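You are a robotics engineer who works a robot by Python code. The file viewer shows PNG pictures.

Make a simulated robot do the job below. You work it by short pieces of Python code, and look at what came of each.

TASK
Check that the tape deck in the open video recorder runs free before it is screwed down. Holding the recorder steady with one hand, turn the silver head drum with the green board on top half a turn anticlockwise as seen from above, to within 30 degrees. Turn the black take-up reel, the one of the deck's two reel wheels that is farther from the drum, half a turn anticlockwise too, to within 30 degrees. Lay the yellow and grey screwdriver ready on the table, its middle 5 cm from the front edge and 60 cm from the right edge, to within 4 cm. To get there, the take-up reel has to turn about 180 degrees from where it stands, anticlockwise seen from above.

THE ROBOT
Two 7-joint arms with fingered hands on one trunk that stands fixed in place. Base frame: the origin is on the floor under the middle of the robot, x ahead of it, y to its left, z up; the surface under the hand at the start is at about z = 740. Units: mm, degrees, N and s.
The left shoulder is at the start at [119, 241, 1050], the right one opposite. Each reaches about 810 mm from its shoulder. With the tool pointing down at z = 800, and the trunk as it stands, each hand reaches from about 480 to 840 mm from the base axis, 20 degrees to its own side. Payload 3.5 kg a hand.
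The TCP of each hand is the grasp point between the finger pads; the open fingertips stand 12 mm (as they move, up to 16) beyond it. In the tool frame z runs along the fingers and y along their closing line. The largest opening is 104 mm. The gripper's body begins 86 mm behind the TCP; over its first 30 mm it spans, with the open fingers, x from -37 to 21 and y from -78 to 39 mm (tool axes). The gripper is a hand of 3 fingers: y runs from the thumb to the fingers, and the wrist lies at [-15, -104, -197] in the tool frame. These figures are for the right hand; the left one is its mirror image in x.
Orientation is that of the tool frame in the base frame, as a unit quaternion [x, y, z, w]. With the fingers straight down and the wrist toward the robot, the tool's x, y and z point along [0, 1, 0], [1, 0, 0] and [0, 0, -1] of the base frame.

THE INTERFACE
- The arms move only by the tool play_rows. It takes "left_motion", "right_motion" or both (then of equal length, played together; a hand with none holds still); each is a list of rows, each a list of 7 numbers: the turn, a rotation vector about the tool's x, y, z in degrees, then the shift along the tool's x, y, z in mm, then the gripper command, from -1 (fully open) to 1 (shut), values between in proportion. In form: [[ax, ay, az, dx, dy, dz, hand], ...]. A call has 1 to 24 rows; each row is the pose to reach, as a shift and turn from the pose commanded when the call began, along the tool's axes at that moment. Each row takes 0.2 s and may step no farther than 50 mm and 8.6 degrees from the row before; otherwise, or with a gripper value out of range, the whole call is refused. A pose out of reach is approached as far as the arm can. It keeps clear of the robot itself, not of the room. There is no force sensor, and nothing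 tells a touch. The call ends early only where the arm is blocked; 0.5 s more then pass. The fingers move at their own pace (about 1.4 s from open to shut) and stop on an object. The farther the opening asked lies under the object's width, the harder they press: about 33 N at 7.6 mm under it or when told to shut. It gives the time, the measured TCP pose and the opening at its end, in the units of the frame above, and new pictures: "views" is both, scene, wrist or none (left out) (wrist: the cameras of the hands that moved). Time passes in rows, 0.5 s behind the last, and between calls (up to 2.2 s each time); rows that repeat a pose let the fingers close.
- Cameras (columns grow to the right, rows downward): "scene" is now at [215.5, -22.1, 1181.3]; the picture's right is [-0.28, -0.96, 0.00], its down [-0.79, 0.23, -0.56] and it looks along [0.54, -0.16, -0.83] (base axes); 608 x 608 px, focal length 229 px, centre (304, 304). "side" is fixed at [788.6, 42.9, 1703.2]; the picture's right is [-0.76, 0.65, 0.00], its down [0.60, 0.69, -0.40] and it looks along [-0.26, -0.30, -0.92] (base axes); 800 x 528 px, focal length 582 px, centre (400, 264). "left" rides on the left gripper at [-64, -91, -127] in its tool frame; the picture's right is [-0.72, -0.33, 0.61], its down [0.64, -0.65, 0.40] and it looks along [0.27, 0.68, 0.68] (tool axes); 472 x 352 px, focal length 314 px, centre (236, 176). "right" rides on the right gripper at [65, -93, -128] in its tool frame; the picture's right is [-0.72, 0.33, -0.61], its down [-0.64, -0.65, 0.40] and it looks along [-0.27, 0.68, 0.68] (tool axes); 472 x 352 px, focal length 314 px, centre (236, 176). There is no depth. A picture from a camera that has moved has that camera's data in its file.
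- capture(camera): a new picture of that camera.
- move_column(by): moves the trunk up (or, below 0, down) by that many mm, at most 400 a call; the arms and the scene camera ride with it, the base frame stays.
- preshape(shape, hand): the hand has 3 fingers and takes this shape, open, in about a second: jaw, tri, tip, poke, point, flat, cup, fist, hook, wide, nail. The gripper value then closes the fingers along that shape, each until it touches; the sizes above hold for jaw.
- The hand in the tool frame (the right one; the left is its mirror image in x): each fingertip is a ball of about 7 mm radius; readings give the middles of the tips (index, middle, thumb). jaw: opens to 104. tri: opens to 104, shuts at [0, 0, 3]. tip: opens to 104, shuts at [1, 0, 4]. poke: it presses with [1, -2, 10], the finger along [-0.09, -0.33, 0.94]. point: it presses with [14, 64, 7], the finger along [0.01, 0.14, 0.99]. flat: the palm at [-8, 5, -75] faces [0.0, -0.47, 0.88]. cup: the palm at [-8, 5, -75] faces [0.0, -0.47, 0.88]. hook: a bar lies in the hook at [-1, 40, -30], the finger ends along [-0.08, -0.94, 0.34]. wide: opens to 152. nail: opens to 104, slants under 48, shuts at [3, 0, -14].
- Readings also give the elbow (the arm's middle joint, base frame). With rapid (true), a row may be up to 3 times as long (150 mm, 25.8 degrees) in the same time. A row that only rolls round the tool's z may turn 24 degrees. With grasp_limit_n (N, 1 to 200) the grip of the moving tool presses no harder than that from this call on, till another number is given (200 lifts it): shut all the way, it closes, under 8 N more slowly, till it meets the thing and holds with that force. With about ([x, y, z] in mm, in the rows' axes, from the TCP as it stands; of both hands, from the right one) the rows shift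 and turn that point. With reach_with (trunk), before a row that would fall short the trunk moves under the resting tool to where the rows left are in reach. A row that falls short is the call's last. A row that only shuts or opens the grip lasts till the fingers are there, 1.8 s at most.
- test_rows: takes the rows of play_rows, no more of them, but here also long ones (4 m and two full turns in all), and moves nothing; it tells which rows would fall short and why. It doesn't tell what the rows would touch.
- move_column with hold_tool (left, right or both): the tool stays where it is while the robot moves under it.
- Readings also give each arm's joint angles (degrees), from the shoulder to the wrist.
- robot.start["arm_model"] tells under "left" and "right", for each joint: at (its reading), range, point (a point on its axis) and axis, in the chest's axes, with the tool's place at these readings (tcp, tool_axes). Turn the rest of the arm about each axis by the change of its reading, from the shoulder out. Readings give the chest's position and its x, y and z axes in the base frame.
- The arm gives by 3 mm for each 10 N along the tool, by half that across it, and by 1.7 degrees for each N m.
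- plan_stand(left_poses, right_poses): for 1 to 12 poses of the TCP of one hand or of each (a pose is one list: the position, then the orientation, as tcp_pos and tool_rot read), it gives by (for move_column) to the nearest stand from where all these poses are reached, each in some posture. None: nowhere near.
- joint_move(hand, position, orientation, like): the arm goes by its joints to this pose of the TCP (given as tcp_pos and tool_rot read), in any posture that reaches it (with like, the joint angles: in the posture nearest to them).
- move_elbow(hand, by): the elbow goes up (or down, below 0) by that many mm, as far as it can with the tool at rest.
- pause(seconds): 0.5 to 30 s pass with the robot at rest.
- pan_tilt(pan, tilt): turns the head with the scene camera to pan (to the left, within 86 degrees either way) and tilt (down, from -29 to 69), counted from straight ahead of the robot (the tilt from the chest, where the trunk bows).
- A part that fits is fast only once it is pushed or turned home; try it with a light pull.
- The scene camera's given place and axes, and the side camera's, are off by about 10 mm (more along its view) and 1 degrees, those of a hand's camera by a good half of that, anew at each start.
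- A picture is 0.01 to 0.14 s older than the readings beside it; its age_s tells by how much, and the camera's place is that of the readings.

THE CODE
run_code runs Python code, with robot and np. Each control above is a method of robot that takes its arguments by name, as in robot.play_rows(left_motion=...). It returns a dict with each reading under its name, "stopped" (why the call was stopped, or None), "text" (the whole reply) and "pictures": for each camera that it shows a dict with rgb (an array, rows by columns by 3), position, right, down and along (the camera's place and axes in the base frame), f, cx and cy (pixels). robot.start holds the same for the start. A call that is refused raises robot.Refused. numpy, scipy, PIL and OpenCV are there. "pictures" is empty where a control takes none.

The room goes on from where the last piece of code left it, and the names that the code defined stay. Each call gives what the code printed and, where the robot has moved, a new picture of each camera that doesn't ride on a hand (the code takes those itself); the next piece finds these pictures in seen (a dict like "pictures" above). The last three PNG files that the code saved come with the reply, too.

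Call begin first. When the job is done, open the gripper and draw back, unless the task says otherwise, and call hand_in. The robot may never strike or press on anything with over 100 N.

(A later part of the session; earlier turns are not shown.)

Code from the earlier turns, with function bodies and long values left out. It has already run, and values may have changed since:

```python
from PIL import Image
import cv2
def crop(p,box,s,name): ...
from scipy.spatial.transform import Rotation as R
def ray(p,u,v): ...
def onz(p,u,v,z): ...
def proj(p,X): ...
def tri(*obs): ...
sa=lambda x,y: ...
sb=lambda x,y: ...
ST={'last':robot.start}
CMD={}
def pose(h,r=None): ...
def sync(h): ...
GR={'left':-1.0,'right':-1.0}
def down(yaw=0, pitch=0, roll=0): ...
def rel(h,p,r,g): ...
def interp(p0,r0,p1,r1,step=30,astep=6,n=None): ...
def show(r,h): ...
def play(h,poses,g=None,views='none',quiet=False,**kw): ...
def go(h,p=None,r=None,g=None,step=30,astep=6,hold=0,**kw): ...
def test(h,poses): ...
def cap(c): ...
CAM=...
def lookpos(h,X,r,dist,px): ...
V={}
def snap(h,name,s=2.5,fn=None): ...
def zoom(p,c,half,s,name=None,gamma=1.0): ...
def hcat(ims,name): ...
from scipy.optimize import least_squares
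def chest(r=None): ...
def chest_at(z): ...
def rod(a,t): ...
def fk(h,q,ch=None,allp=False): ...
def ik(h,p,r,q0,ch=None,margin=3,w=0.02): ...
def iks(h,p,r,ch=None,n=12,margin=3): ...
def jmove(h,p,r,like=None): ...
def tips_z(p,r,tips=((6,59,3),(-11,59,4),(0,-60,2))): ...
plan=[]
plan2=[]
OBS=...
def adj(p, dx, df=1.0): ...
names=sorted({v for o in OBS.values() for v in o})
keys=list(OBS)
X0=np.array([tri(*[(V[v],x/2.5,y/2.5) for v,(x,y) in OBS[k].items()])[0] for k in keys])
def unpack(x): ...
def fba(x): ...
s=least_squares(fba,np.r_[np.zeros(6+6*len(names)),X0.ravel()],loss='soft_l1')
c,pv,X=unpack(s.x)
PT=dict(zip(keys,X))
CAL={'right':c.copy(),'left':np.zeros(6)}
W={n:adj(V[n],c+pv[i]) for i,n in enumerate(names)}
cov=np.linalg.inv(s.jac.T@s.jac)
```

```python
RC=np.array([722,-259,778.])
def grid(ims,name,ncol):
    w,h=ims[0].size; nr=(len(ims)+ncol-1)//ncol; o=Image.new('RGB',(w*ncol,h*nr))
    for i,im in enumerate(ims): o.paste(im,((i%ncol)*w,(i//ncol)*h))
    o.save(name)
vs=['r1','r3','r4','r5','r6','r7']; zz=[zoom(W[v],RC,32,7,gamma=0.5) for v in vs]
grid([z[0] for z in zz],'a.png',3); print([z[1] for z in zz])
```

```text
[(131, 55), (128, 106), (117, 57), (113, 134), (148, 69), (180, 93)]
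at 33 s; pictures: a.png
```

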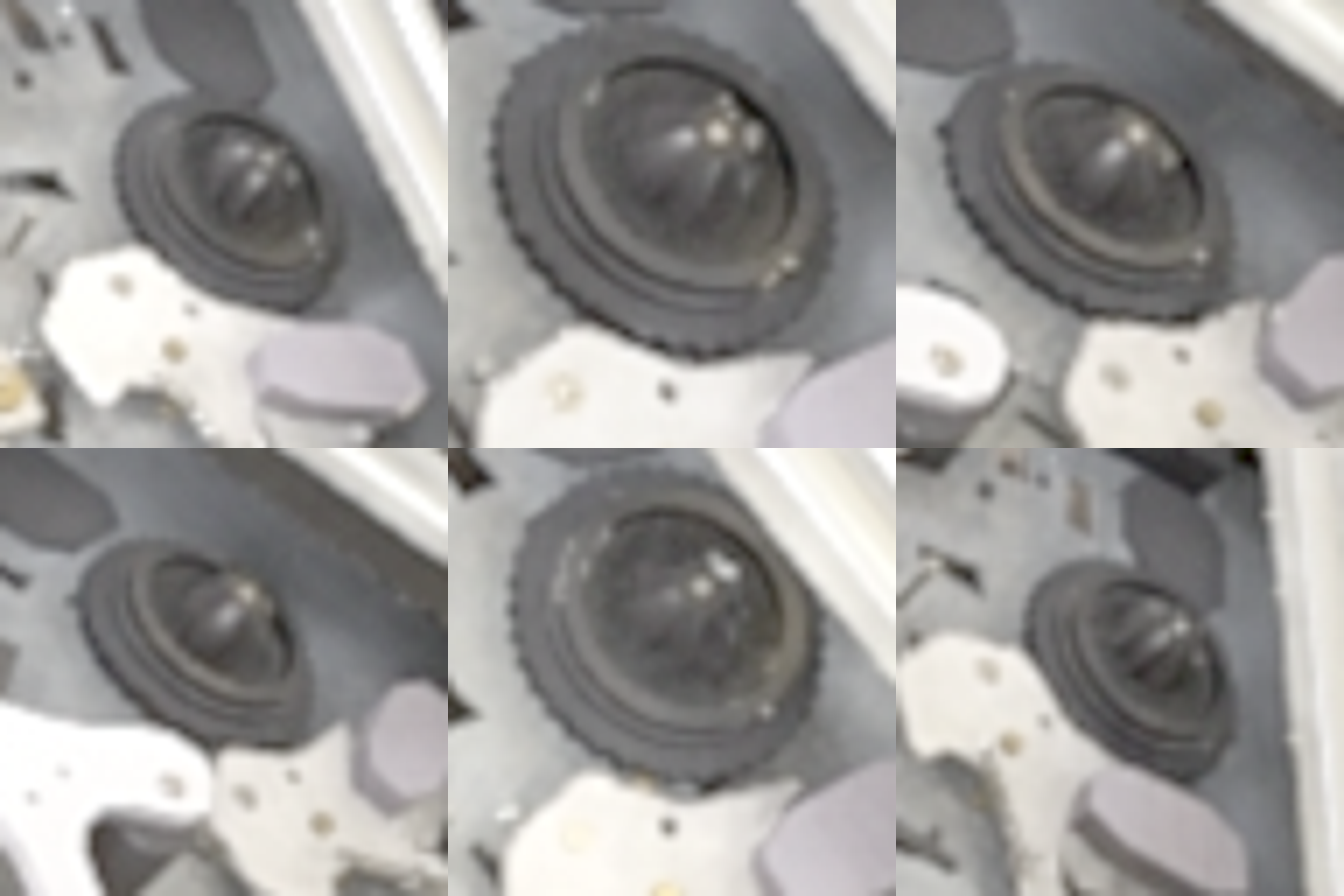

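```python
org=dict(zip(vs,[z[1] for z in zz])); tile={v:((i%3)*448,(i//3)*448) for i,v in enumerate(vs)}
def zp(v,x,y): return (W[v],org[v][0]+(x-tile[v][0])/7,org[v][1]+(y-tile[v][1])/7)
print('tip',tri(zp('r1',265,160),zp('r3',720,132),zp('r4',1137,132),zp('r5',245,595),zp('r7',1178,628)))
def fitcirc(obs,c0,r0):
    def f(x): return [np.linalg.norm(onz(p,u,v,x[2])[:2]-x[:2])-x[3] for p,u,v in obs]
    s=least_squares(f,np.r_[c0,r0]);return s.x,np.std(s.fun)
outer=[zp('r3',*a) for a in [(494,130),(510,65),(550,32),(833,205),(815,290),(700,353),(620,326),(542,252),(505,195)]]+[zp('r4',*a) for a in [(945,140),(965,85),(1010,65),(1235,250),(1215,300),(1150,318),(1060,295),(985,235)]]+[zp('r6',*a) for a in [(513,630),(525,530),(570,478),(660,462),(822,640),(795,730),(700,783),(600,760),(540,700)]]+[zp('r7',*a) for a in [(1028,620),(1050,575),(1100,560),(1235,700),(1215,760),(1045,685)]]+[zp('r5',*a) for a in [(78,600),(100,550),(145,540),(312,700),(290,745),(150,705),(100,655)]]
print('outer',fitcirc(outer,RC,20))
inner=[zp('r3',*a) for a in [(610,75),(660,60),(720,78),(775,130),(795,190),(780,245)]]+[zp('r4',*a) for a in [(1035,100),(1075,86),(1120,100),(1190,170),(1200,210)]]+[zp('r6',*a) for a in [(620,525),(675,508),(730,528),(775,590),(783,640)]]+[zp('r7',*a) for a in [(1105,590),(1140,580),(1210,645),(1222,685)]]
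print('inner ring',fitcirc(inner,RC,14))
step=[zp('r3',*a) for a in [(553,130),(570,190),(610,243),(670,280),(730,290)]]+[zp('r4',*a) for a in [(1003,140),(1030,195),(1085,245),(1150,268)]]+[zp('r6',*a) for a in [(570,630),(600,690),(660,725),(720,728)]]+[zp('r5',*a) for a in [(130,600),(165,665),(240,712)]]+[zp('r7',*a) for a in [(1075,625),(1100,690),(1160,735)]]
print('step',fitcirc(step,RC,15))
def T(**o): return tri(*[(W[v],x/2.5,y/2.5) for v,(x,y) in o.items()])
print('bar FL',T(r1=(389,35),r3=(318,88),r4=(248,14),r5=(278,254),r6=(351,20),r7=(575,154)))
print('bar FR',T(r1=(614,504),r8=(445,751),r5=(679,540),r7=(623,663)))
print('purple',T(r1=(447,267),r2=(447,160),r3=(477,411),r4=(453,256),r5=(432,437),r6=(521,308),r7=(547,368)))
print('pink tip',T(r3=(366,382),r2=(352,119),r6=(418,288),r7=(465,299),r4=(362,260)))
print('wall corner top',T(r8=(470,70),r9=(123,150)))
print('corner low',T(r8=(449,96),r9=(110,203)))
print('deck corner',T(r1=(29,93),r7=(245,79),r9=(294,324),r5=(30,563),r8=(472,177)))
print('lever nose',T(r1=(200,187),r3=(97,466),r4=(257,362),r6=(203,390),r7=(343,177),r8=(480,257),r9=(463,456)))
print('guide top',T(r3=(150,125),r6=(210,85),r9=(562,284)))
for k,o in {'b1':dict(r2=(229,347),r3=(273,848),r4=(502,551),r6=(347,671),r7=(261,321),r1=(238,389)),'b2':dict(r2=(449,350),r6=(544,581),r7=(440,459),r1=(416,420),r8=(397,478)),'b3':dict(r2=(345,479),r6=(469,750),r4=(613,593),r7=(268,479),r8=(243,405)),'b4':dict(r2=(335,277),r6=(461,540),r3=(421,666),r4=(528,423),r1=(330,349))}.items():
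    PT[k]=T(**o)[0]; print(k,T(**o))
```

```text
tip (array([ 729.26, -260.15,  788.31]), [0.2, 0.3, 0.3, 0.2, 0.3])
outer (array([ 729.43, -260.06,  775.5 ,   21.23]), np.float64(0.492147558942775))
inner ring (array([ 729.32, -260.28,  780.56,   13.34]), np.float64(0.40405428567254303))
step (array([ 729.14, -260.36,  779.75,   15.55]), np.float64(0.5616096723087978))
bar FL (array([ 775.61, -218.37,  817.63]), [0.3, 0.5, 0.4, 0.6, 0.6, 1.5])
bar FR (array([ 598.68, -368.07,  818.72]), [0.6, 0.1, 0.5, 0.5])
purple (array([ 700.33, -282.46,  785.  ]), [1.0, 0.4, 0.2, 0.4, 0.8, 1.0, 0.5])
pink tip (array([ 703.45, -243.87,  780.45]), [3.2, 2.0, 3.8, 9.7, 1.2])
wall corner top (array([711.02, -37.18, 766.65]), [0.0, 0.0])
corner low (array([705.69, -40.91, 747.66]), [1.0, 1.0])
deck corner (array([ 691.55, -112.87,  770.34]), [0.9, 0.6, 0.4, 0.8, 1.3])
lever nose (array([ 663.94, -178.93,  801.84]), [0.3, 0.6, 0.5, 0.4, 0.7, 0.9, 0.6])
guide top (array([ 750.01, -179.92,  811.75]), [0.7, 0.4, 0.8])
b1 (array([ 584.08, -214.61,  818.96]), [0.4, 0.4, 0.5, 0.5, 0.6, 0.4])
b2 (array([ 604.22, -277.97,  810.52]), [0.9, 0.7, 0.6, 0.5, 0.7])
b3 (array([ 556.07, -250.83,  812.55]), [1.3, 0.2, 1.2, 0.9, 1.1])
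b4 (array([ 616.06, -242.84,  819.32]), [5.0, 5.3, 2.8, 2.8, 5.7])
at 33 s; pictures: none, as the robot has not moved
```

```python
REEL=np.array([729.3,-260.2,780.5]); Uv=np.array([0.7634,0.646,0]); Wv=np.array([0.646,-0.7634,0])
def rc(X): X=np.array(X,float)-[REEL[0],REEL[1],0]; return np.array([X@Wv,X@Uv,X[2]])
def cr(w,u,z): return np.array([REEL[0],REEL[1],0])+w*Wv+u*Uv+np.array([0,0,z])
vs=['r2','r4','r5','r6','r7','r8']; zz=[zoom(W[v],[592,-245,800],62,4,gamma=0.8) for v in vs]
grid([z[0] for z in zz],'a.png',3); print([z[1] for z in zz])
org=dict(zip(vs,[z[1] for z in zz])); tile={v:((i%3)*496,(i//3)*496) for i,v in enumerate(vs)}
```

```text
[(70, 88), (149, 144), (152, 199), (112, 188), (70, 104), (73, 98)]
at 33 s; pictures: a.png
```

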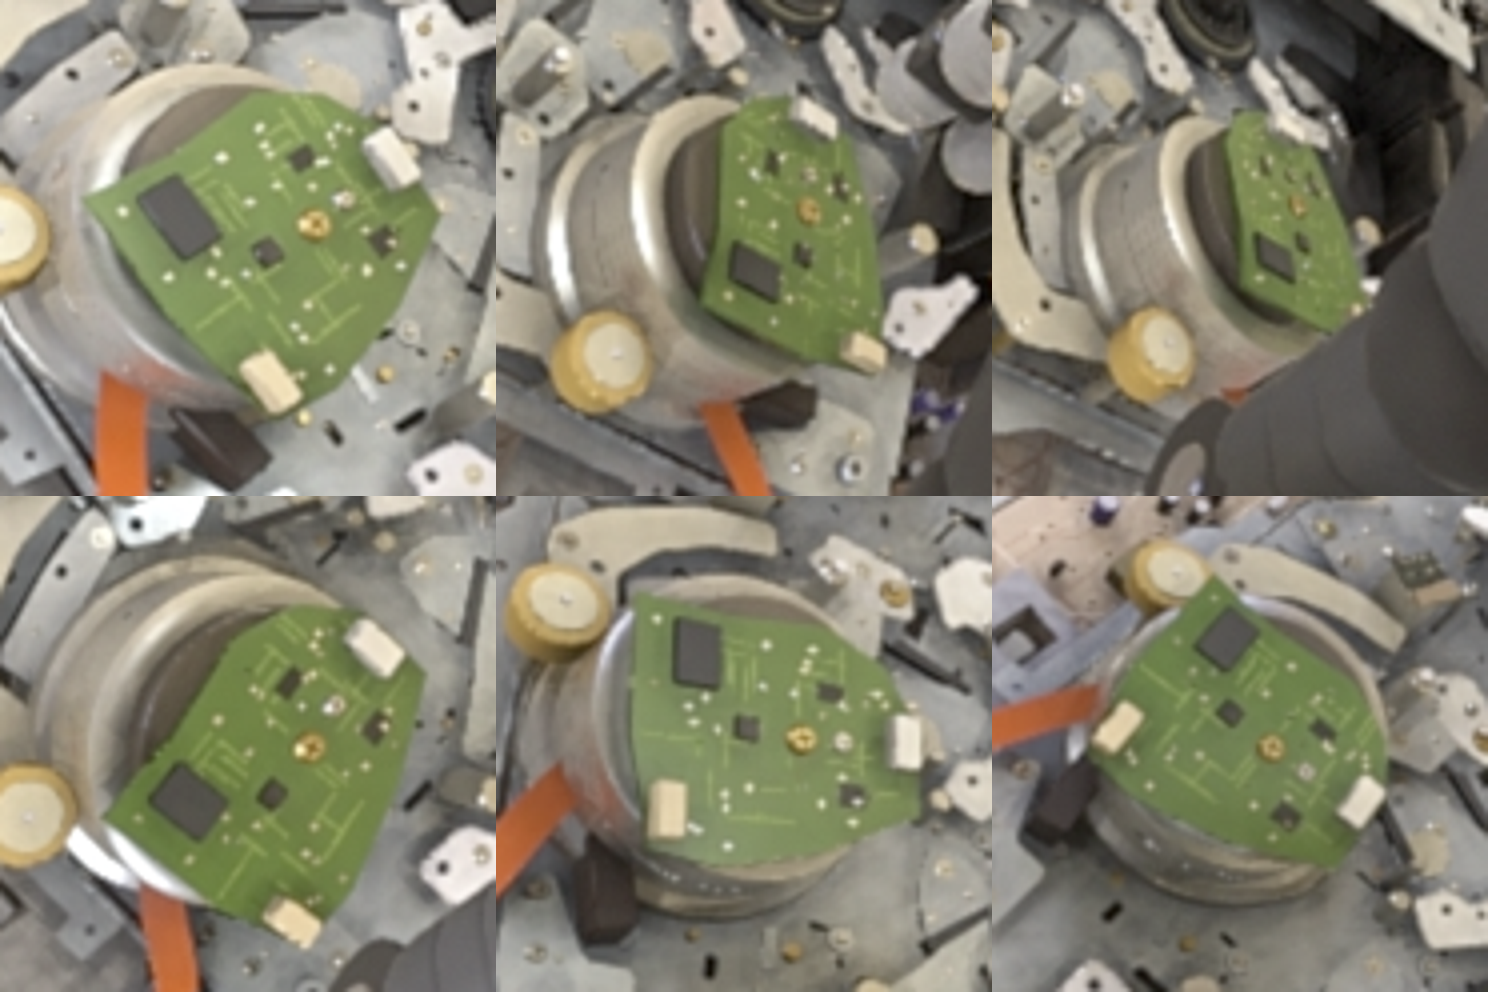

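```python
def zp(v,x,y): return (W[v],org[v][0]+(x-tile[v][0])/4,org[v][1]+(y-tile[v][1])/4)
def TZ(**o): return tri(*[zp(v,*a) for v,a in o.items()])
bp={'s1':TZ(r2=(123,211),r4=(728,297),r6=(136,816),r7=(657,619),r8=(1215,598)),
's2':TZ(r2=(168,277),r4=(774,321),r6=(190,860),r7=(656,683),r8=(1179,641)),
's3':TZ(r2=(222,157),r6=(218,720),r7=(767,645),r8=(1291,666),r4=(741,203)),
's4':TZ(r2=(330,370),r6=(344,878),r7=(728,846),r8=(1142,783)),
's5':TZ(r2=(402,266),r6=(395,731),r7=(853,823),r8=(1274,838)),
's6':TZ(r2=(261,128),r6=(266,666),r7=(811,651)),
'c1':TZ(r2=(86,202),r4=(702,300),r6=(106,820),r7=(636,593),r8=(1213,575)),
'c2':TZ(r2=(440,213),r6=(422,676),r7=(919,817),r8=(1330,867))}
for k,v in bp.items(): print(k,v)
B=np.array([v[0] for v in bp.values()]); cc=B.mean(0); n=np.linalg.svd(B-cc)[2][2]; n*=np.sign(n[2]); print('normal',n,np.degrees(np.arccos(n[2])),(B-cc)@n, 'in rec',n@Wv,n@Uv)
rim=[zp('r2',*a) for a in [(85,170),(120,100),(190,63),(260,72),(105,290),(170,370)]]+[zp('r4',*a) for a in [(632,210),(650,130),(700,96),(665,295),(730,360)]]+[zp('r5',*a) for a in [(1160,210),(1175,140),(1215,112),(1200,290)]]+[zp('r6',*a) for a in [(85,740),(125,640),(200,585),(290,578),(110,850)]]+[zp('r7',*a) for a in [(592,690),(615,610),(720,575),(810,595),(620,810),(740,895)]]+[zp('r8',*a) for a in [(1120,665),(1250,595),(1350,640),(1387,730),(1110,810),(1200,872)]]
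def onpl(p,u,v,c,n):
    o,d=ray(p,u,v); return o+d*((c-o)@n)/(d@n)
def f(x):
    nn=np.r_[x[4:6],1];nn/=np.linalg.norm(nn)
    return [np.linalg.norm(onpl(p,u,v,x[:3],nn)-x[:3])-x[3] for p,u,v in rim]
s=least_squares(f,[592,-245,803,32,n[0],n[1]],loss='soft_l1');print(s.x,np.std(s.fun))
s2=least_squares(lambda x:f(np.r_[x,n[:2]/n[2]]),[592,-245,803,32],loss='soft_l1');print(s2.x,np.std(s2.fun))
DN=n; DC=s2.x[:3]+n*((cc-s2.x[:3])@n); print('axis at board',DC, PT['drumC'])
```

```text
s1 (array([ 583.65, -219.95,  819.46]), [0.2, 0.5, 0.3, 0.1, 0.2])
s2 (array([ 575.3 , -229.11,  817.47]), [0.3, 0.3, 0.4, 0.4, 0.3])
s3 (array([ 598.8 , -234.42,  818.1 ]), [0.1, 0.2, 0.3, 0.2, 0.2])
s4 (array([ 566.44, -258.94,  812.64]), [0.2, 0.5, 0.4, 1.0])
s5 (array([ 591.93, -271.19,  809.75]), [0.8, 1.0, 0.4, 0.6])
s6 (array([ 607.04, -241.31,  817.9 ]), [1.0, 2.4, 1.4])
c1 (array([ 584.17, -214.45,  819.35]), [0.4, 0.6, 0.5, 0.3, 0.1])
c2 (array([ 603.32, -278.05,  810.86]), [0.7, 0.6, 0.8, 0.9])
normal [-0.06 -0.17  0.98] 10.125220392878939 [ 0.09  0.12  0.31  0.84 -1.4   0.8  -0.96  0.2 ] in rec 0.09085409893898465 -0.1505129544964486
[ 592.84 -245.72  806.07   32.65   -0.03   -0.12] 1.1567679718195651
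[ 593.35 -245.26  804.68   32.3 ] 1.2034728371629502
axis at board [ 592.75 -247.05  815.3 ] [ 592.23 -252.27  815.37]
at 33 s; pictures: none, as the robot has not moved
```

```python
go('right',[590,-220,960],down(0,0))
def shape(h,s):
    r=robot.preshape(shape=s,hand=h); ST['last']=r; GR[h]=-1.0; print(s,r[h+'_fingertips'],r[h+'_opening']); return r
shape('right','point')
r=down(-70,25)
p=lookpos('left',[590,-220,1000],r,330,(330,130)); print(p)
print(test('left',[(p,r)]))
```

```text
right t 33.8 pos [ 589.8 -221.2  959.2] err [-0.2 -1.2 -0.8] aerr 0.4 open 103.6 J [67.0, 41.1, -56.3, 98.7, 42.0, -79.2, 47.0] stop None
point [[13.9, 66.4, -1.4], [-9.8, -7.9, -54.1], [18.2, 32.9, -27.0]] 0.2
[ 606.01  -40.81 1062.33]
every row is in reach
left fingertips at the last pose, as now bent (base frame): [[618.0, -93.0, 1085.0], [635.0, -88.0, 1085.0], [587.0, 9.0, 1037.0]]
at 35 s; pictures: scene, side
```

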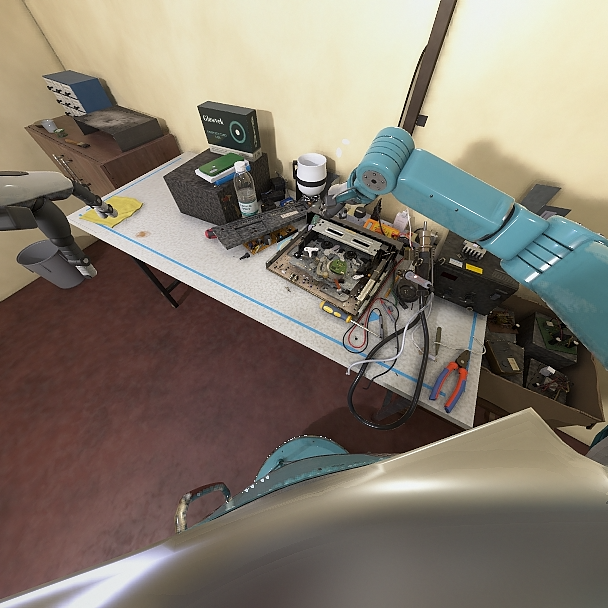

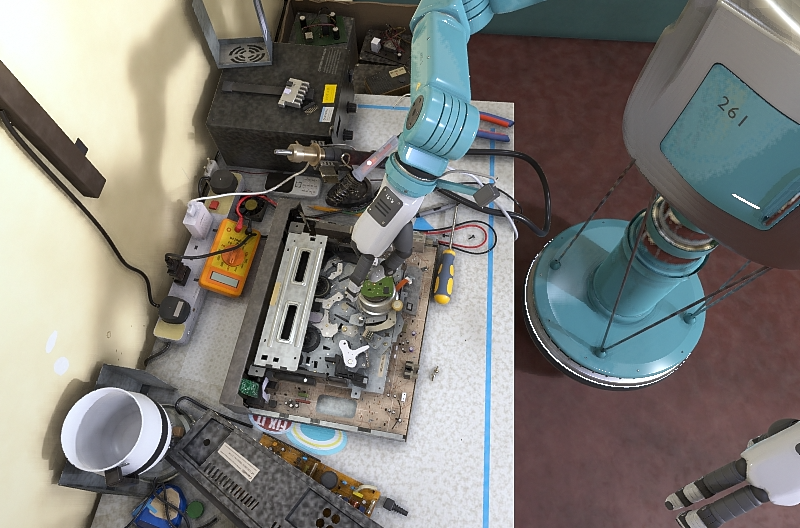

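```python
go('left',p+[0,20,0],r,hold=2)
snap('left','l_point',2); snap('right','r_point',2)
shape('right','poke')
snap('left','l_poke',2); snap('right','r_poke',2)
grid([Image.open(n+'.png') for n in ['l_point','r_point','l_poke','r_poke']],'a.png',2)
import os
for n in ['l_point','r_point','l_poke','r_poke']: os.remove(n+'.png')
```

```text
left t 38.2 pos [ 603.1  -17.8 1062.7] err [-2.91  3.01  0.37] aerr 0.3 open 103.5 J [80.4, 21.3, -61.2, 73.3, 97.0, -50.3, -32.0] stop None
poke [[2.3, 2.0, 2.8], [-8.8, -3.2, -44.9], [12.7, -0.1, -35.5]] 0.0
at 40 s; pictures: scene, side, a.png
```

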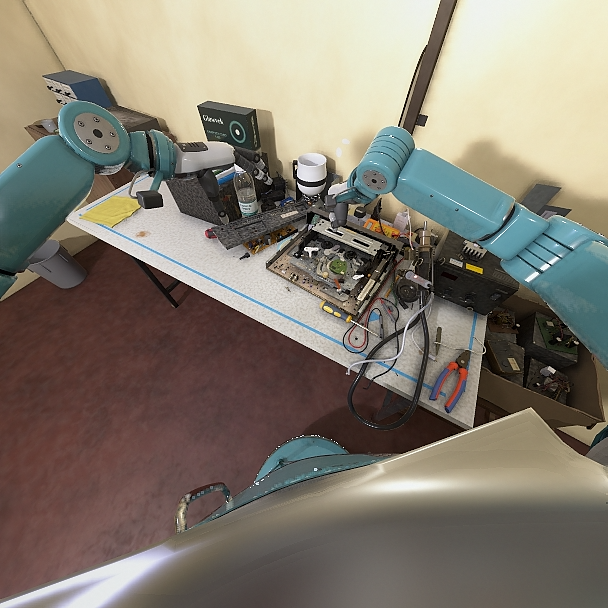

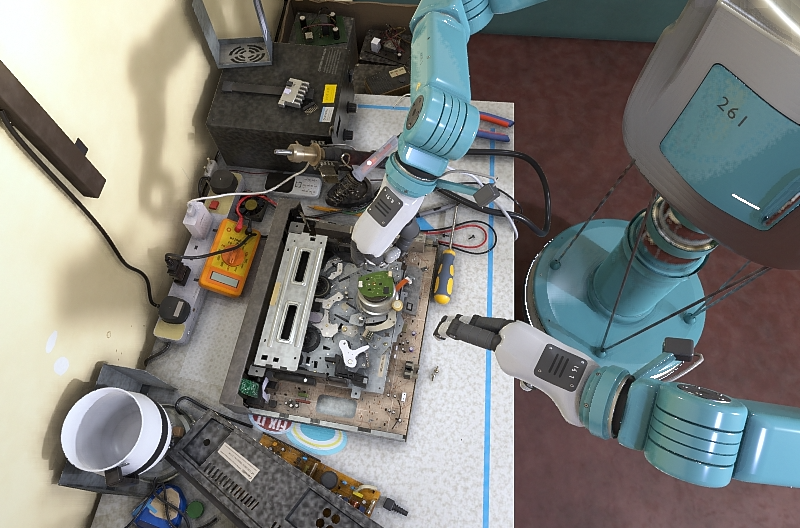

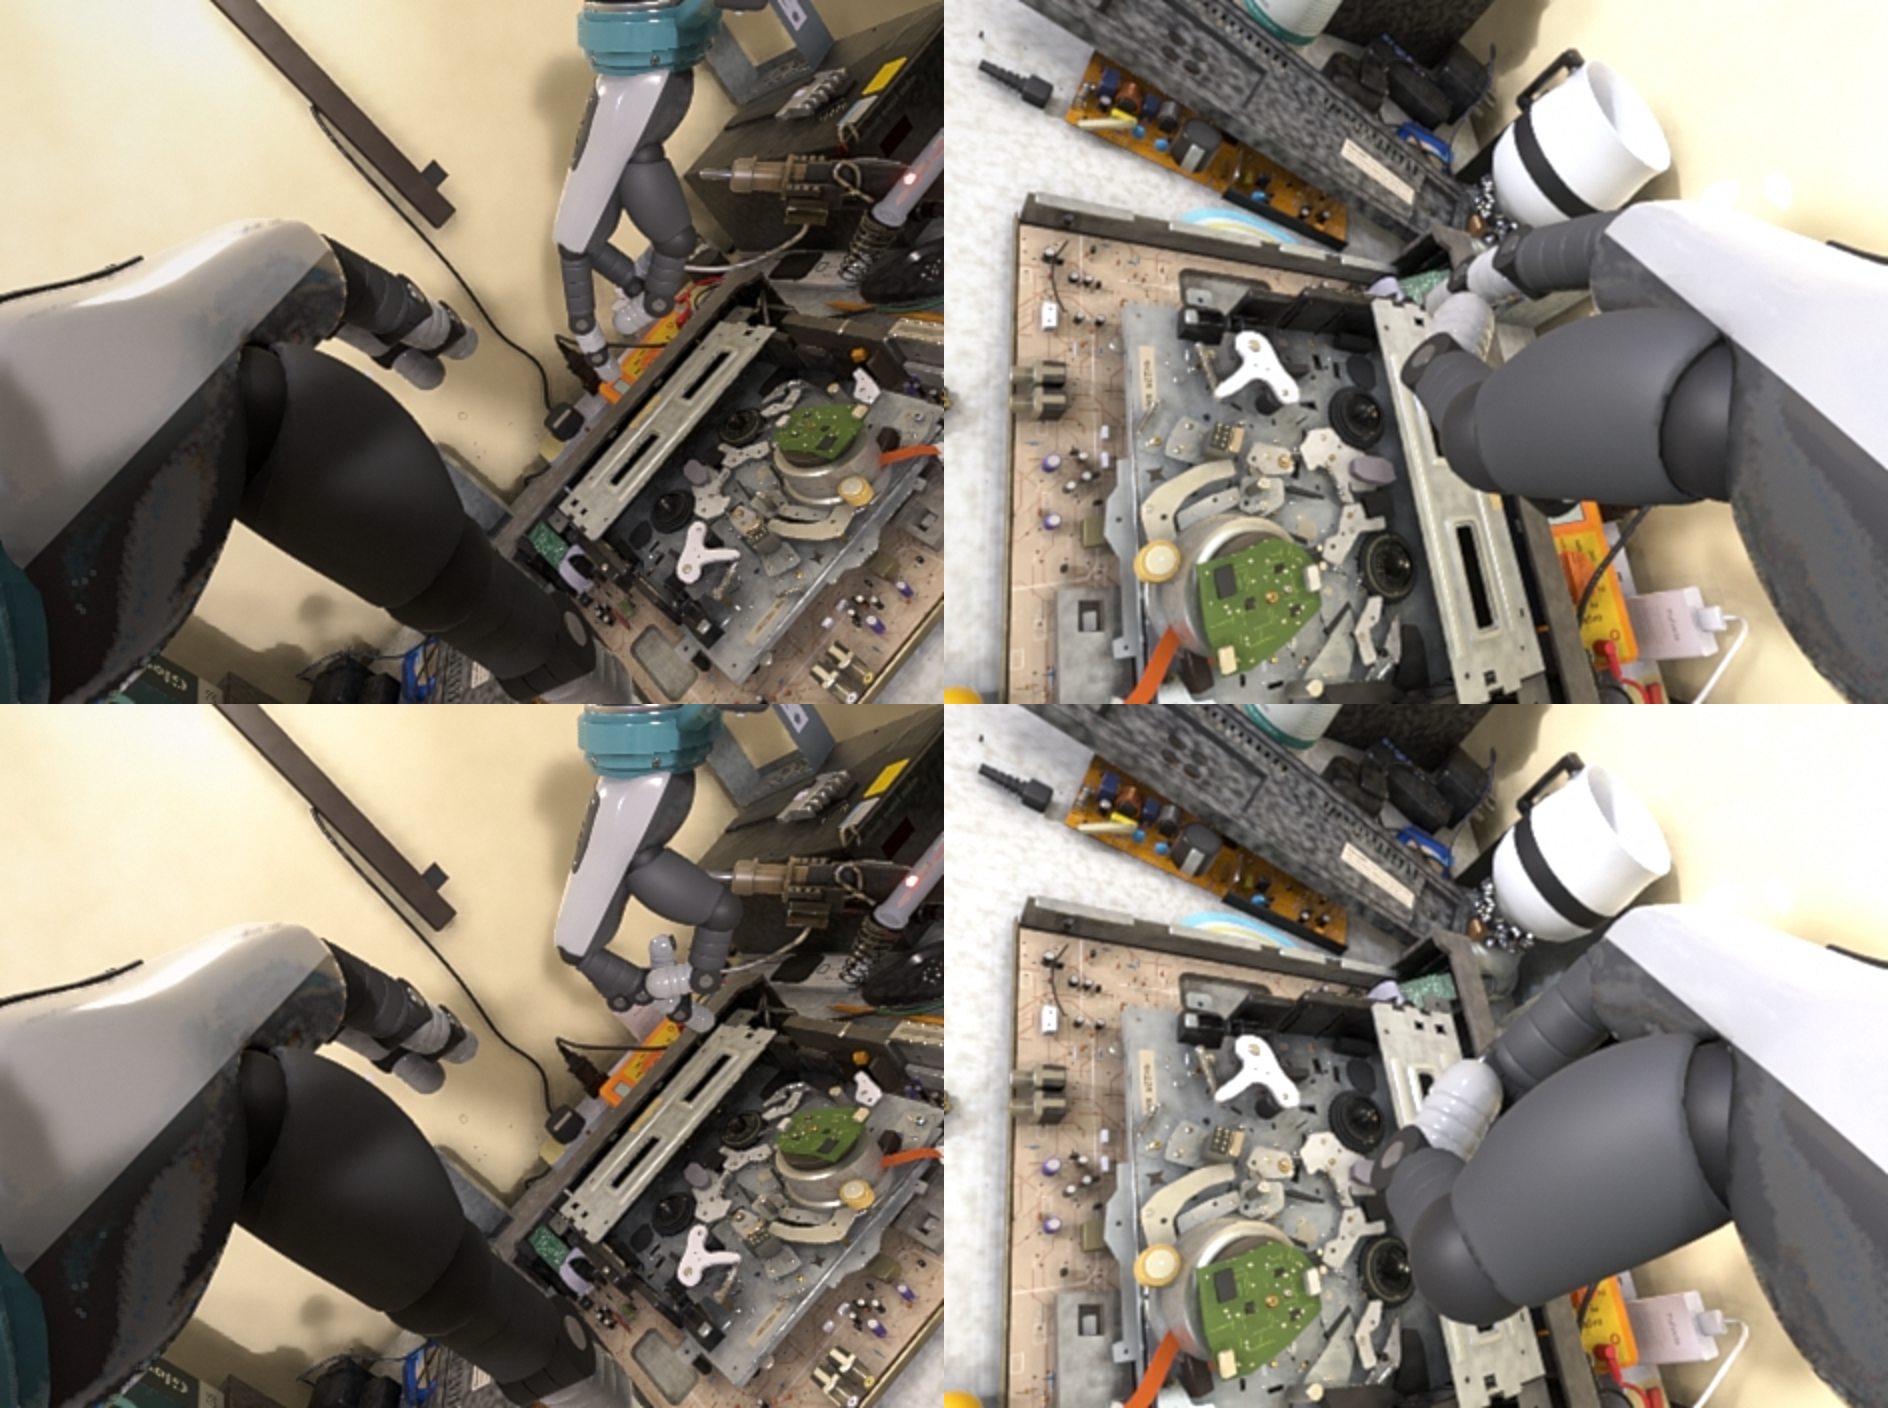

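```python
shape('right','point')
print('panel corner',T(r5=(222,58),r7=(676,104),r9=(716,186)), rc(T(r5=(222,58),r7=(676,104),r9=(716,186))[0]))
for k in PT: print(k,rc(PT[k]))
print(rc([775.6,-218.4,818]),rc([598.7,-368,818]),rc([711,-37.2,766.6]),rc([750,-179.9,811.7]),rc([691.5,-112.9,770]))
# oriented top view at chosen height
def ortho(p,z,w0,w1,u0,u1,s,gamma=1):
    ww,uu=np.meshgrid(np.arange(w1,w0,-1/s),np.arange(u1,u0,-1/s),indexing='ij')
    X=np.array([REEL[0],REEL[1],z])+ww[...,None]*Wv+uu[...,None]*Uv-p['position']
    d=X@p['along']; mx=p['cx']+p['f']*(X@p['right'])/d-0.5; my=p['cy']+p['f']*(X@p['down'])/d-0.5
    a=(((p['rgb']/255.)**gamma)*255).astype(np.uint8)
    return cv2.remap(a,mx.astype(np.float32),my.astype(np.float32),cv2.INTER_CUBIC)
def ogrid(a,w0,w1,u0,u1,s,st=20):
    a=a.copy()
    for w in range(int(np.ceil(w0/st))*st,int(w1),st):
        y=int((w1-w)*s); cv2.line(a,(0,y),(8,y),(255,0,0),1); cv2.putText(a,str(w),(10,y+4),0,0.4,(255,0,0),1)
        for u in range(int(np.ceil(u0/st))*st,int(u1),st): cv2.circle(a,(int((u1-u)*s),y),1,(255,0,0),-1)
    for u in range(int(np.ceil(u0/st))*st,int(u1),st):
        x=int((u1-u)*s); cv2.putText(a,str(u),(x-10,12),0,0.4,(255,0,0),1)
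    return a
W['r_point']=adj(V['r_point'],CAL['right'])
Image.fromarray(ogrid(ortho(W['r_point'],767,-220,120,-120,240,3),-220,120,-120,240,3)).save('a.png')
Image.fromarray(ogrid(ortho(W['r6'],778,-120,40,-90,90,5,0.7),-120,40,-90,90,5,10)).save('b.png')
```

```text
point [[14.3, 65.5, -1.3], [-10.3, -7.7, -52.3], [19.1, 34.3, -27.8]] 0.0
panel corner (array([ 859.67, -223.84,  834.78]), [7.4, 3.5, 5.2]) [ 56.46 123.02 834.78]
A [-80.64  31.31 803.35]
B [-65.09   4.07 802.46]
drumC [-94.6  -99.52 815.37]
roller [-137.18  -75.02  801.17]
barE [  2.9   43.7  818.41]
barF [   5.72 -155.98  819.55]
G [-56.48 -27.12 775.56]
H [-127.49  -13.49  774.95]
I [-170.1   -45.15  757.73]
J [ -77.63 -155.13  784.52]
chip [-116.82  -89.63  818.99]
wconn [-73.2  -94.38 816.95]
tconn [-117.92 -120.07  816.38]
star [-127.57  -29.88  773.06]
O [-135.61  -49.47  784.79]
P [-26.77 -27.18 778.92]
b1 [-128.61  -81.41  818.96]
b2 [ -67.24 -106.96  810.52]
b3 [-119.06 -126.19  812.55]
b4 [-86.4  -75.24 819.32]
[ -2.    62.35 818.  ] [  -2.07 -169.34  818.  ] [-182.06  130.09  766.6 ] [-47.93  67.68 811.7 ] [-136.87   66.3   770.  ]
at 41 s; pictures: scene, side, a.png, b.png
```

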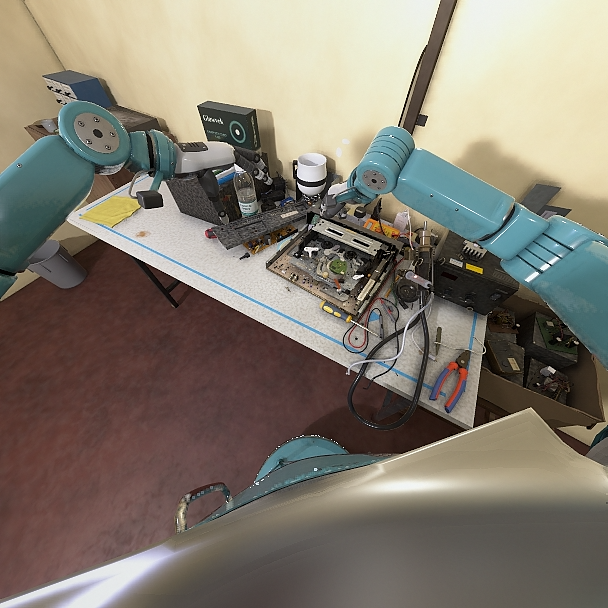

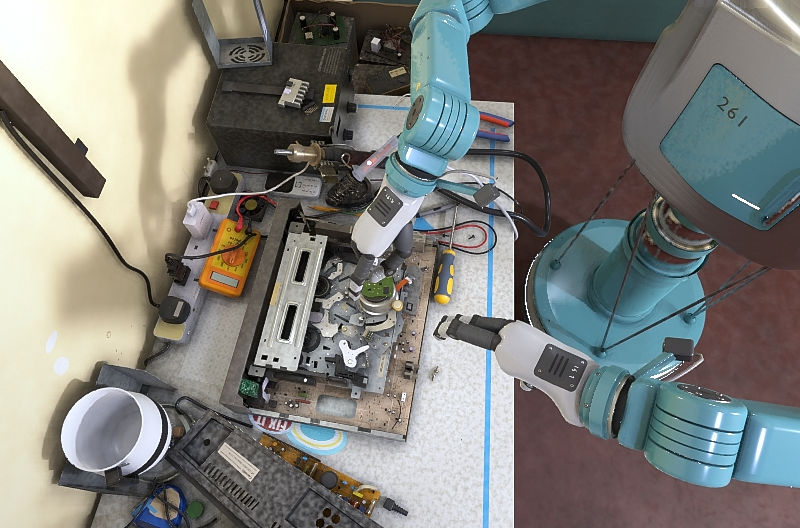

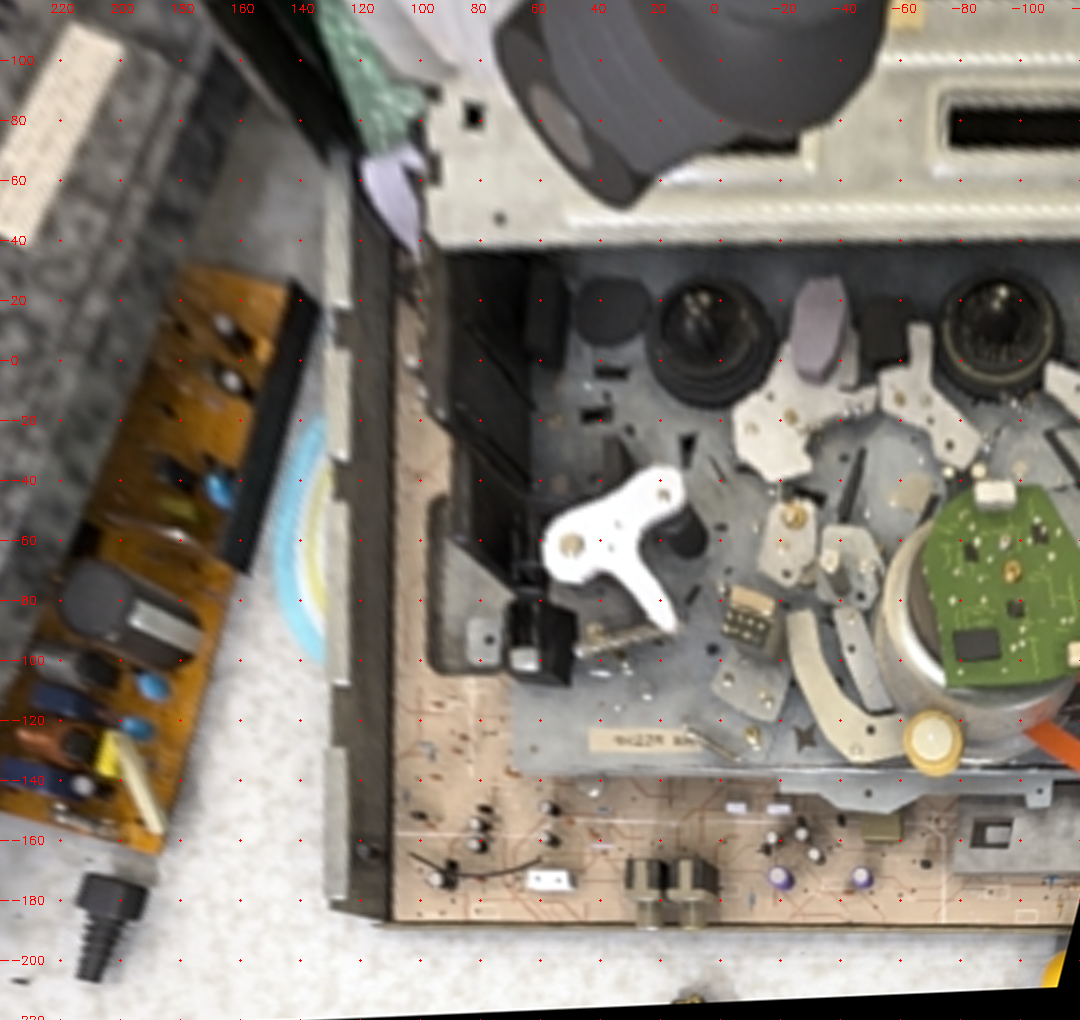

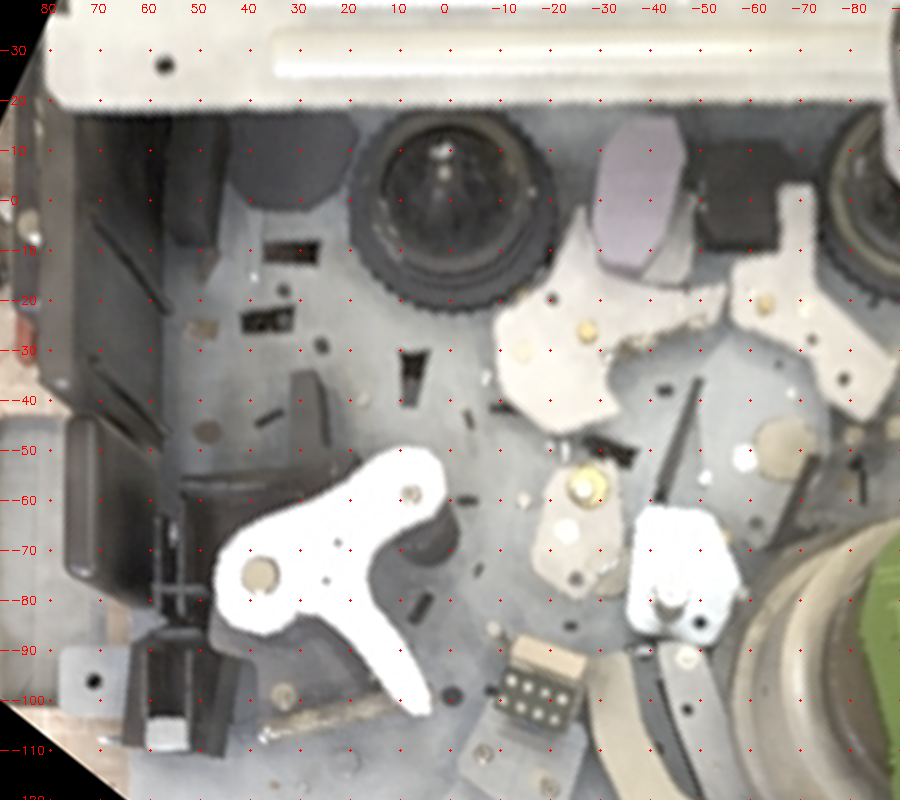

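```python
def caps(a,b,ra,rb,n=6): return [(np.array(a)+(np.array(b,float)-a)*t,ra+(rb-ra)*t) for t in np.linspace(0,1,n)]
BODY=caps([0,22,-92],[-15,-104,-197],24,52,8)+[(np.array([65,-93,-128.]),28)]+caps([65,-93,-135],[10,-85,-175],15,15,3)
POINT=caps([14.3,65.5,-1.3],[14,62,-25],7,9)+caps([14,62,-25],[8,40,-85],9,12)+caps([19,34,-28],[18,5,-25],10,13)+caps([18,5,-25],[12,-25,-50],13,18)+caps([12,-25,-50],[5,-45,-100],18,23)+caps([-11,35,-80],[-11,15,-35],11,11)
FIST=[(np.array([x,y,z],float),8) for x in(-22,0,22) for y in (-46,-5,35) for z in(-18,-60,-120)]
# boxes in recorder coords: w0,w1,u0,u1,ztop,(zbottom)
BOX={'bar':(-2,60,-172,65,819,808),'panel':(55,105,-240,135,836,700),'guideL':(-110,60,56,82,813,700),'guideR':(-70,60,-200,-150,815,700),'lever':(-106,-55,-4,42,805,700),'drum':(-135,-58,-135,-58,823,700),'roller':(-150,-124,-88,-62,803,700),'head':(-110,-88,-30,-8,797,700),'posts':(-92,-50,-55,-18,797,700),'purple':(-17,15,-46,-26,786,700),'pink':(-48,-17,-60,-10,780,700),'deck':(-150,60,-180,70,772,700),'wallL':(-184,60,123,132,767,700),'right':(-190,60,-240,-185,800,700),'pcb':(-185,60,-235,125,752,700),'table':(-300,300,-500,600,740,600)}
def clear(p,r,model,skip=(),mirror=False):
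    C=np.array([c for c,_ in model]); rad=np.array([a for _,a in model])
    if mirror: C=C*[-1,1,1]
    Xw=p+r.apply(C)-[REEL[0],REEL[1],0]; Q=np.c_[Xw@Wv,Xw@Uv,Xw[:,2]]; out={}
    for k,(w0,w1,u0,u1,zt,zb) in BOX.items():
        if k in skip: continue
        d=np.maximum(0,np.maximum(np.array([w0,u0,zb])-Q,Q-np.array([w1,u1,zt]))); out[k]=float(np.min(np.linalg.norm(d,axis=1)-rad))
    return out
def cmin(*a,**k):
    o=clear(*a,**k); kk=min(o,key=o.get); return round(o[kk],1),kk
def campic(h,p,r):
    o,ri,dn,al=CAM[h]; return adj(dict(position=p+r.apply(o),right=r.apply(ri),down=r.apply(dn),along=r.apply(al),f=313.8,cx=236,cy=176),CAL[h])
rng=np.random.default_rng(1); res=[]
ring=REEL+np.array([[21*np.cos(a),21*np.sin(a),-4] for a in np.linspace(0,2*np.pi,12,endpoint=False)])
for i in range(2500):
    e=(rng.uniform(-80,20),rng.uniform(-40,20),rng.uniform(-10,50)); r=down(*e); px=(rng.uniform(60,140),rng.uniform(60,290))
    for dist in range(110,240,10):
        p=lookpos('right',REEL,r,dist,px)
        if cmin(p,r,BODY+FIST)[0]>15: break
    else: continue
    cp=campic('right',p,r); cw=rc(cp['position'])
    if -cw[0]/(cw[2]-778)<0.45 or (cw[2]-778)/dist<0.72: continue
    uv=np.array([proj(cp,x) for x in ring]).astype(np.float32)
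    if uv.min()<8 or uv[:,1].max()>344: continue
    res.append((cv2.contourArea(uv),e,px,dist,p))
res.sort(key=lambda a:-a[0]); k=0
for a,e,px,dist,p in res[:40]:
    q,er=ik('right',p,down(*e),np.array(ST['last']['right_joint angles']))
    print(round(a),np.round(e),np.round(px),dist,p,round(er,1),q.round()); k+=1
    if k>14:break
```

```text
4807 [-20.  15.   0.] [ 64. 282.] 190 [ 741.9  -318.74  846.92] 0.0 [ 68.  22. -62.  42.  17. -43.  58.]
4545 [-48.  10.   1.] [ 73. 262.] 190 [ 708.82 -318.08  839.17] 0.0 [ 71.  15. -66.  37.  15. -65.  83.]
4449 [-63.  13.  16.] [ 62. 287.] 200 [ 688.11 -322.29  839.79] 0.0 [ 61.  23. -60.  58.   3. -74. 106.]
4352 [-37.  11.   5.] [ 61. 265.] 200 [ 715.13 -326.68  846.61] 0.0 [ 66.  24. -61.  50.  15. -58.  74.]
4178 [-49.  19.  -3.] [ 91. 256.] 180 [ 706.49 -305.24  833.48] 0.0 [ 71.   9. -73.  32.   7. -68.  92.]
4173 [-27.  15.   0.] [ 96. 280.] 190 [ 733.84 -306.01  841.62] 0.0 [ 68.  20. -64.  43.  12. -50.  70.]
4165 [-53.  11.  -2.] [ 89. 259.] 190 [ 706.34 -306.25  839.21] 0.1 [ 75.   5. -72.  20.  17. -65.  86.]
4118 [-9. 16. -4.] [ 66. 233.] 190 [ 733.03 -323.08  842.12] 0.0 [ 66.  26. -62.  47.  21. -38.  47.]
4065 [-58.  10.  -5.] [ 72. 216.] 190 [ 680.68 -304.5   837.13] 0.1 [ 74.   7. -70.  28.  16. -76.  89.]
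3974 [-59.   8.  -6.] [ 89. 231.] 190 [ 692.21 -300.32  836.93] 8.3 [ 77.  -0. -66.  12.  15. -68.  85.]
3974 [-50.  -4.  -9.] [ 65. 106.] 200 [ 639.21 -315.34  830.13] 0.0 [ 69.  20. -63.  48.  26. -83.  74.]
3971 [-44.  11.   3.] [ 62. 234.] 200 [ 692.3  -322.14  842.14] 0.0 [ 65.  24. -62.  56.  11. -68.  83.]
3959 [-43.  19. -10.] [105. 270.] 180 [ 721.82 -296.57  837.53] 8.0 [ 74.  -1. -70.  12.   3. -58.  83.]
3948 [-53.  13.  -3.] [ 99. 264.] 190 [ 710.   -299.97  839.81] 2.5 [ 76.   0. -75.  12.  17. -62.  87.]
3912 [-58.  13.  -7.] [ 88. 245.] 190 [ 697.3  -297.65  841.65] 10.0 [ 77.  -1. -74.  11.  16. -68.  88.]
at 41 s; pictures: none, as the robot has not moved
```

```python
shape('right','fist')
RV=down(-46,10,1); PV=lookpos('right',REEL,RV,198,(75,255)); print(PV,cmin(PV,RV,BODY+FIST))
go('right',PV+[0,0,60],RV)
go('right',PV,RV,step=15,hold=2)
def snapc(h,name,save=False):
    p=cap(h); p['tcp']=pose(h); V[name]=p; W[name]=adj(p,CAL[h])
    if save: crop(p,(0,0,472,352),2.5,name+'.png')
    return W[name]
p=snapc('right','v0',True)
zoom(p,REEL,55,9,'a.png',gamma=0.45)
```

```text
fist [[5.9, -6.5, -54.1], [-10.3, -7.7, -52.3], [21.0, 21.1, -19.0]] 0.0
[ 704.96 -314.73  844.83] (24.3, 'panel')
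right t 45.2 pos [ 705.8 -313.9  906.2] err [0.84 0.83 1.37] aerr 0.2 open 96.1 J [71.7, 20.6, -58.8, 52.6, 13.4, -76.3, 76.5] stop None
right t 46.5 pos [ 705.2 -315.4  846. ] err [ 0.24 -0.67  1.17] aerr 0.2 open 96.1 J [68.1, 16.9, -59.5, 43.0, 9.9, -67.4, 79.6] stop None
at 47 s; pictures: scene, side, v0.png, a.png
```

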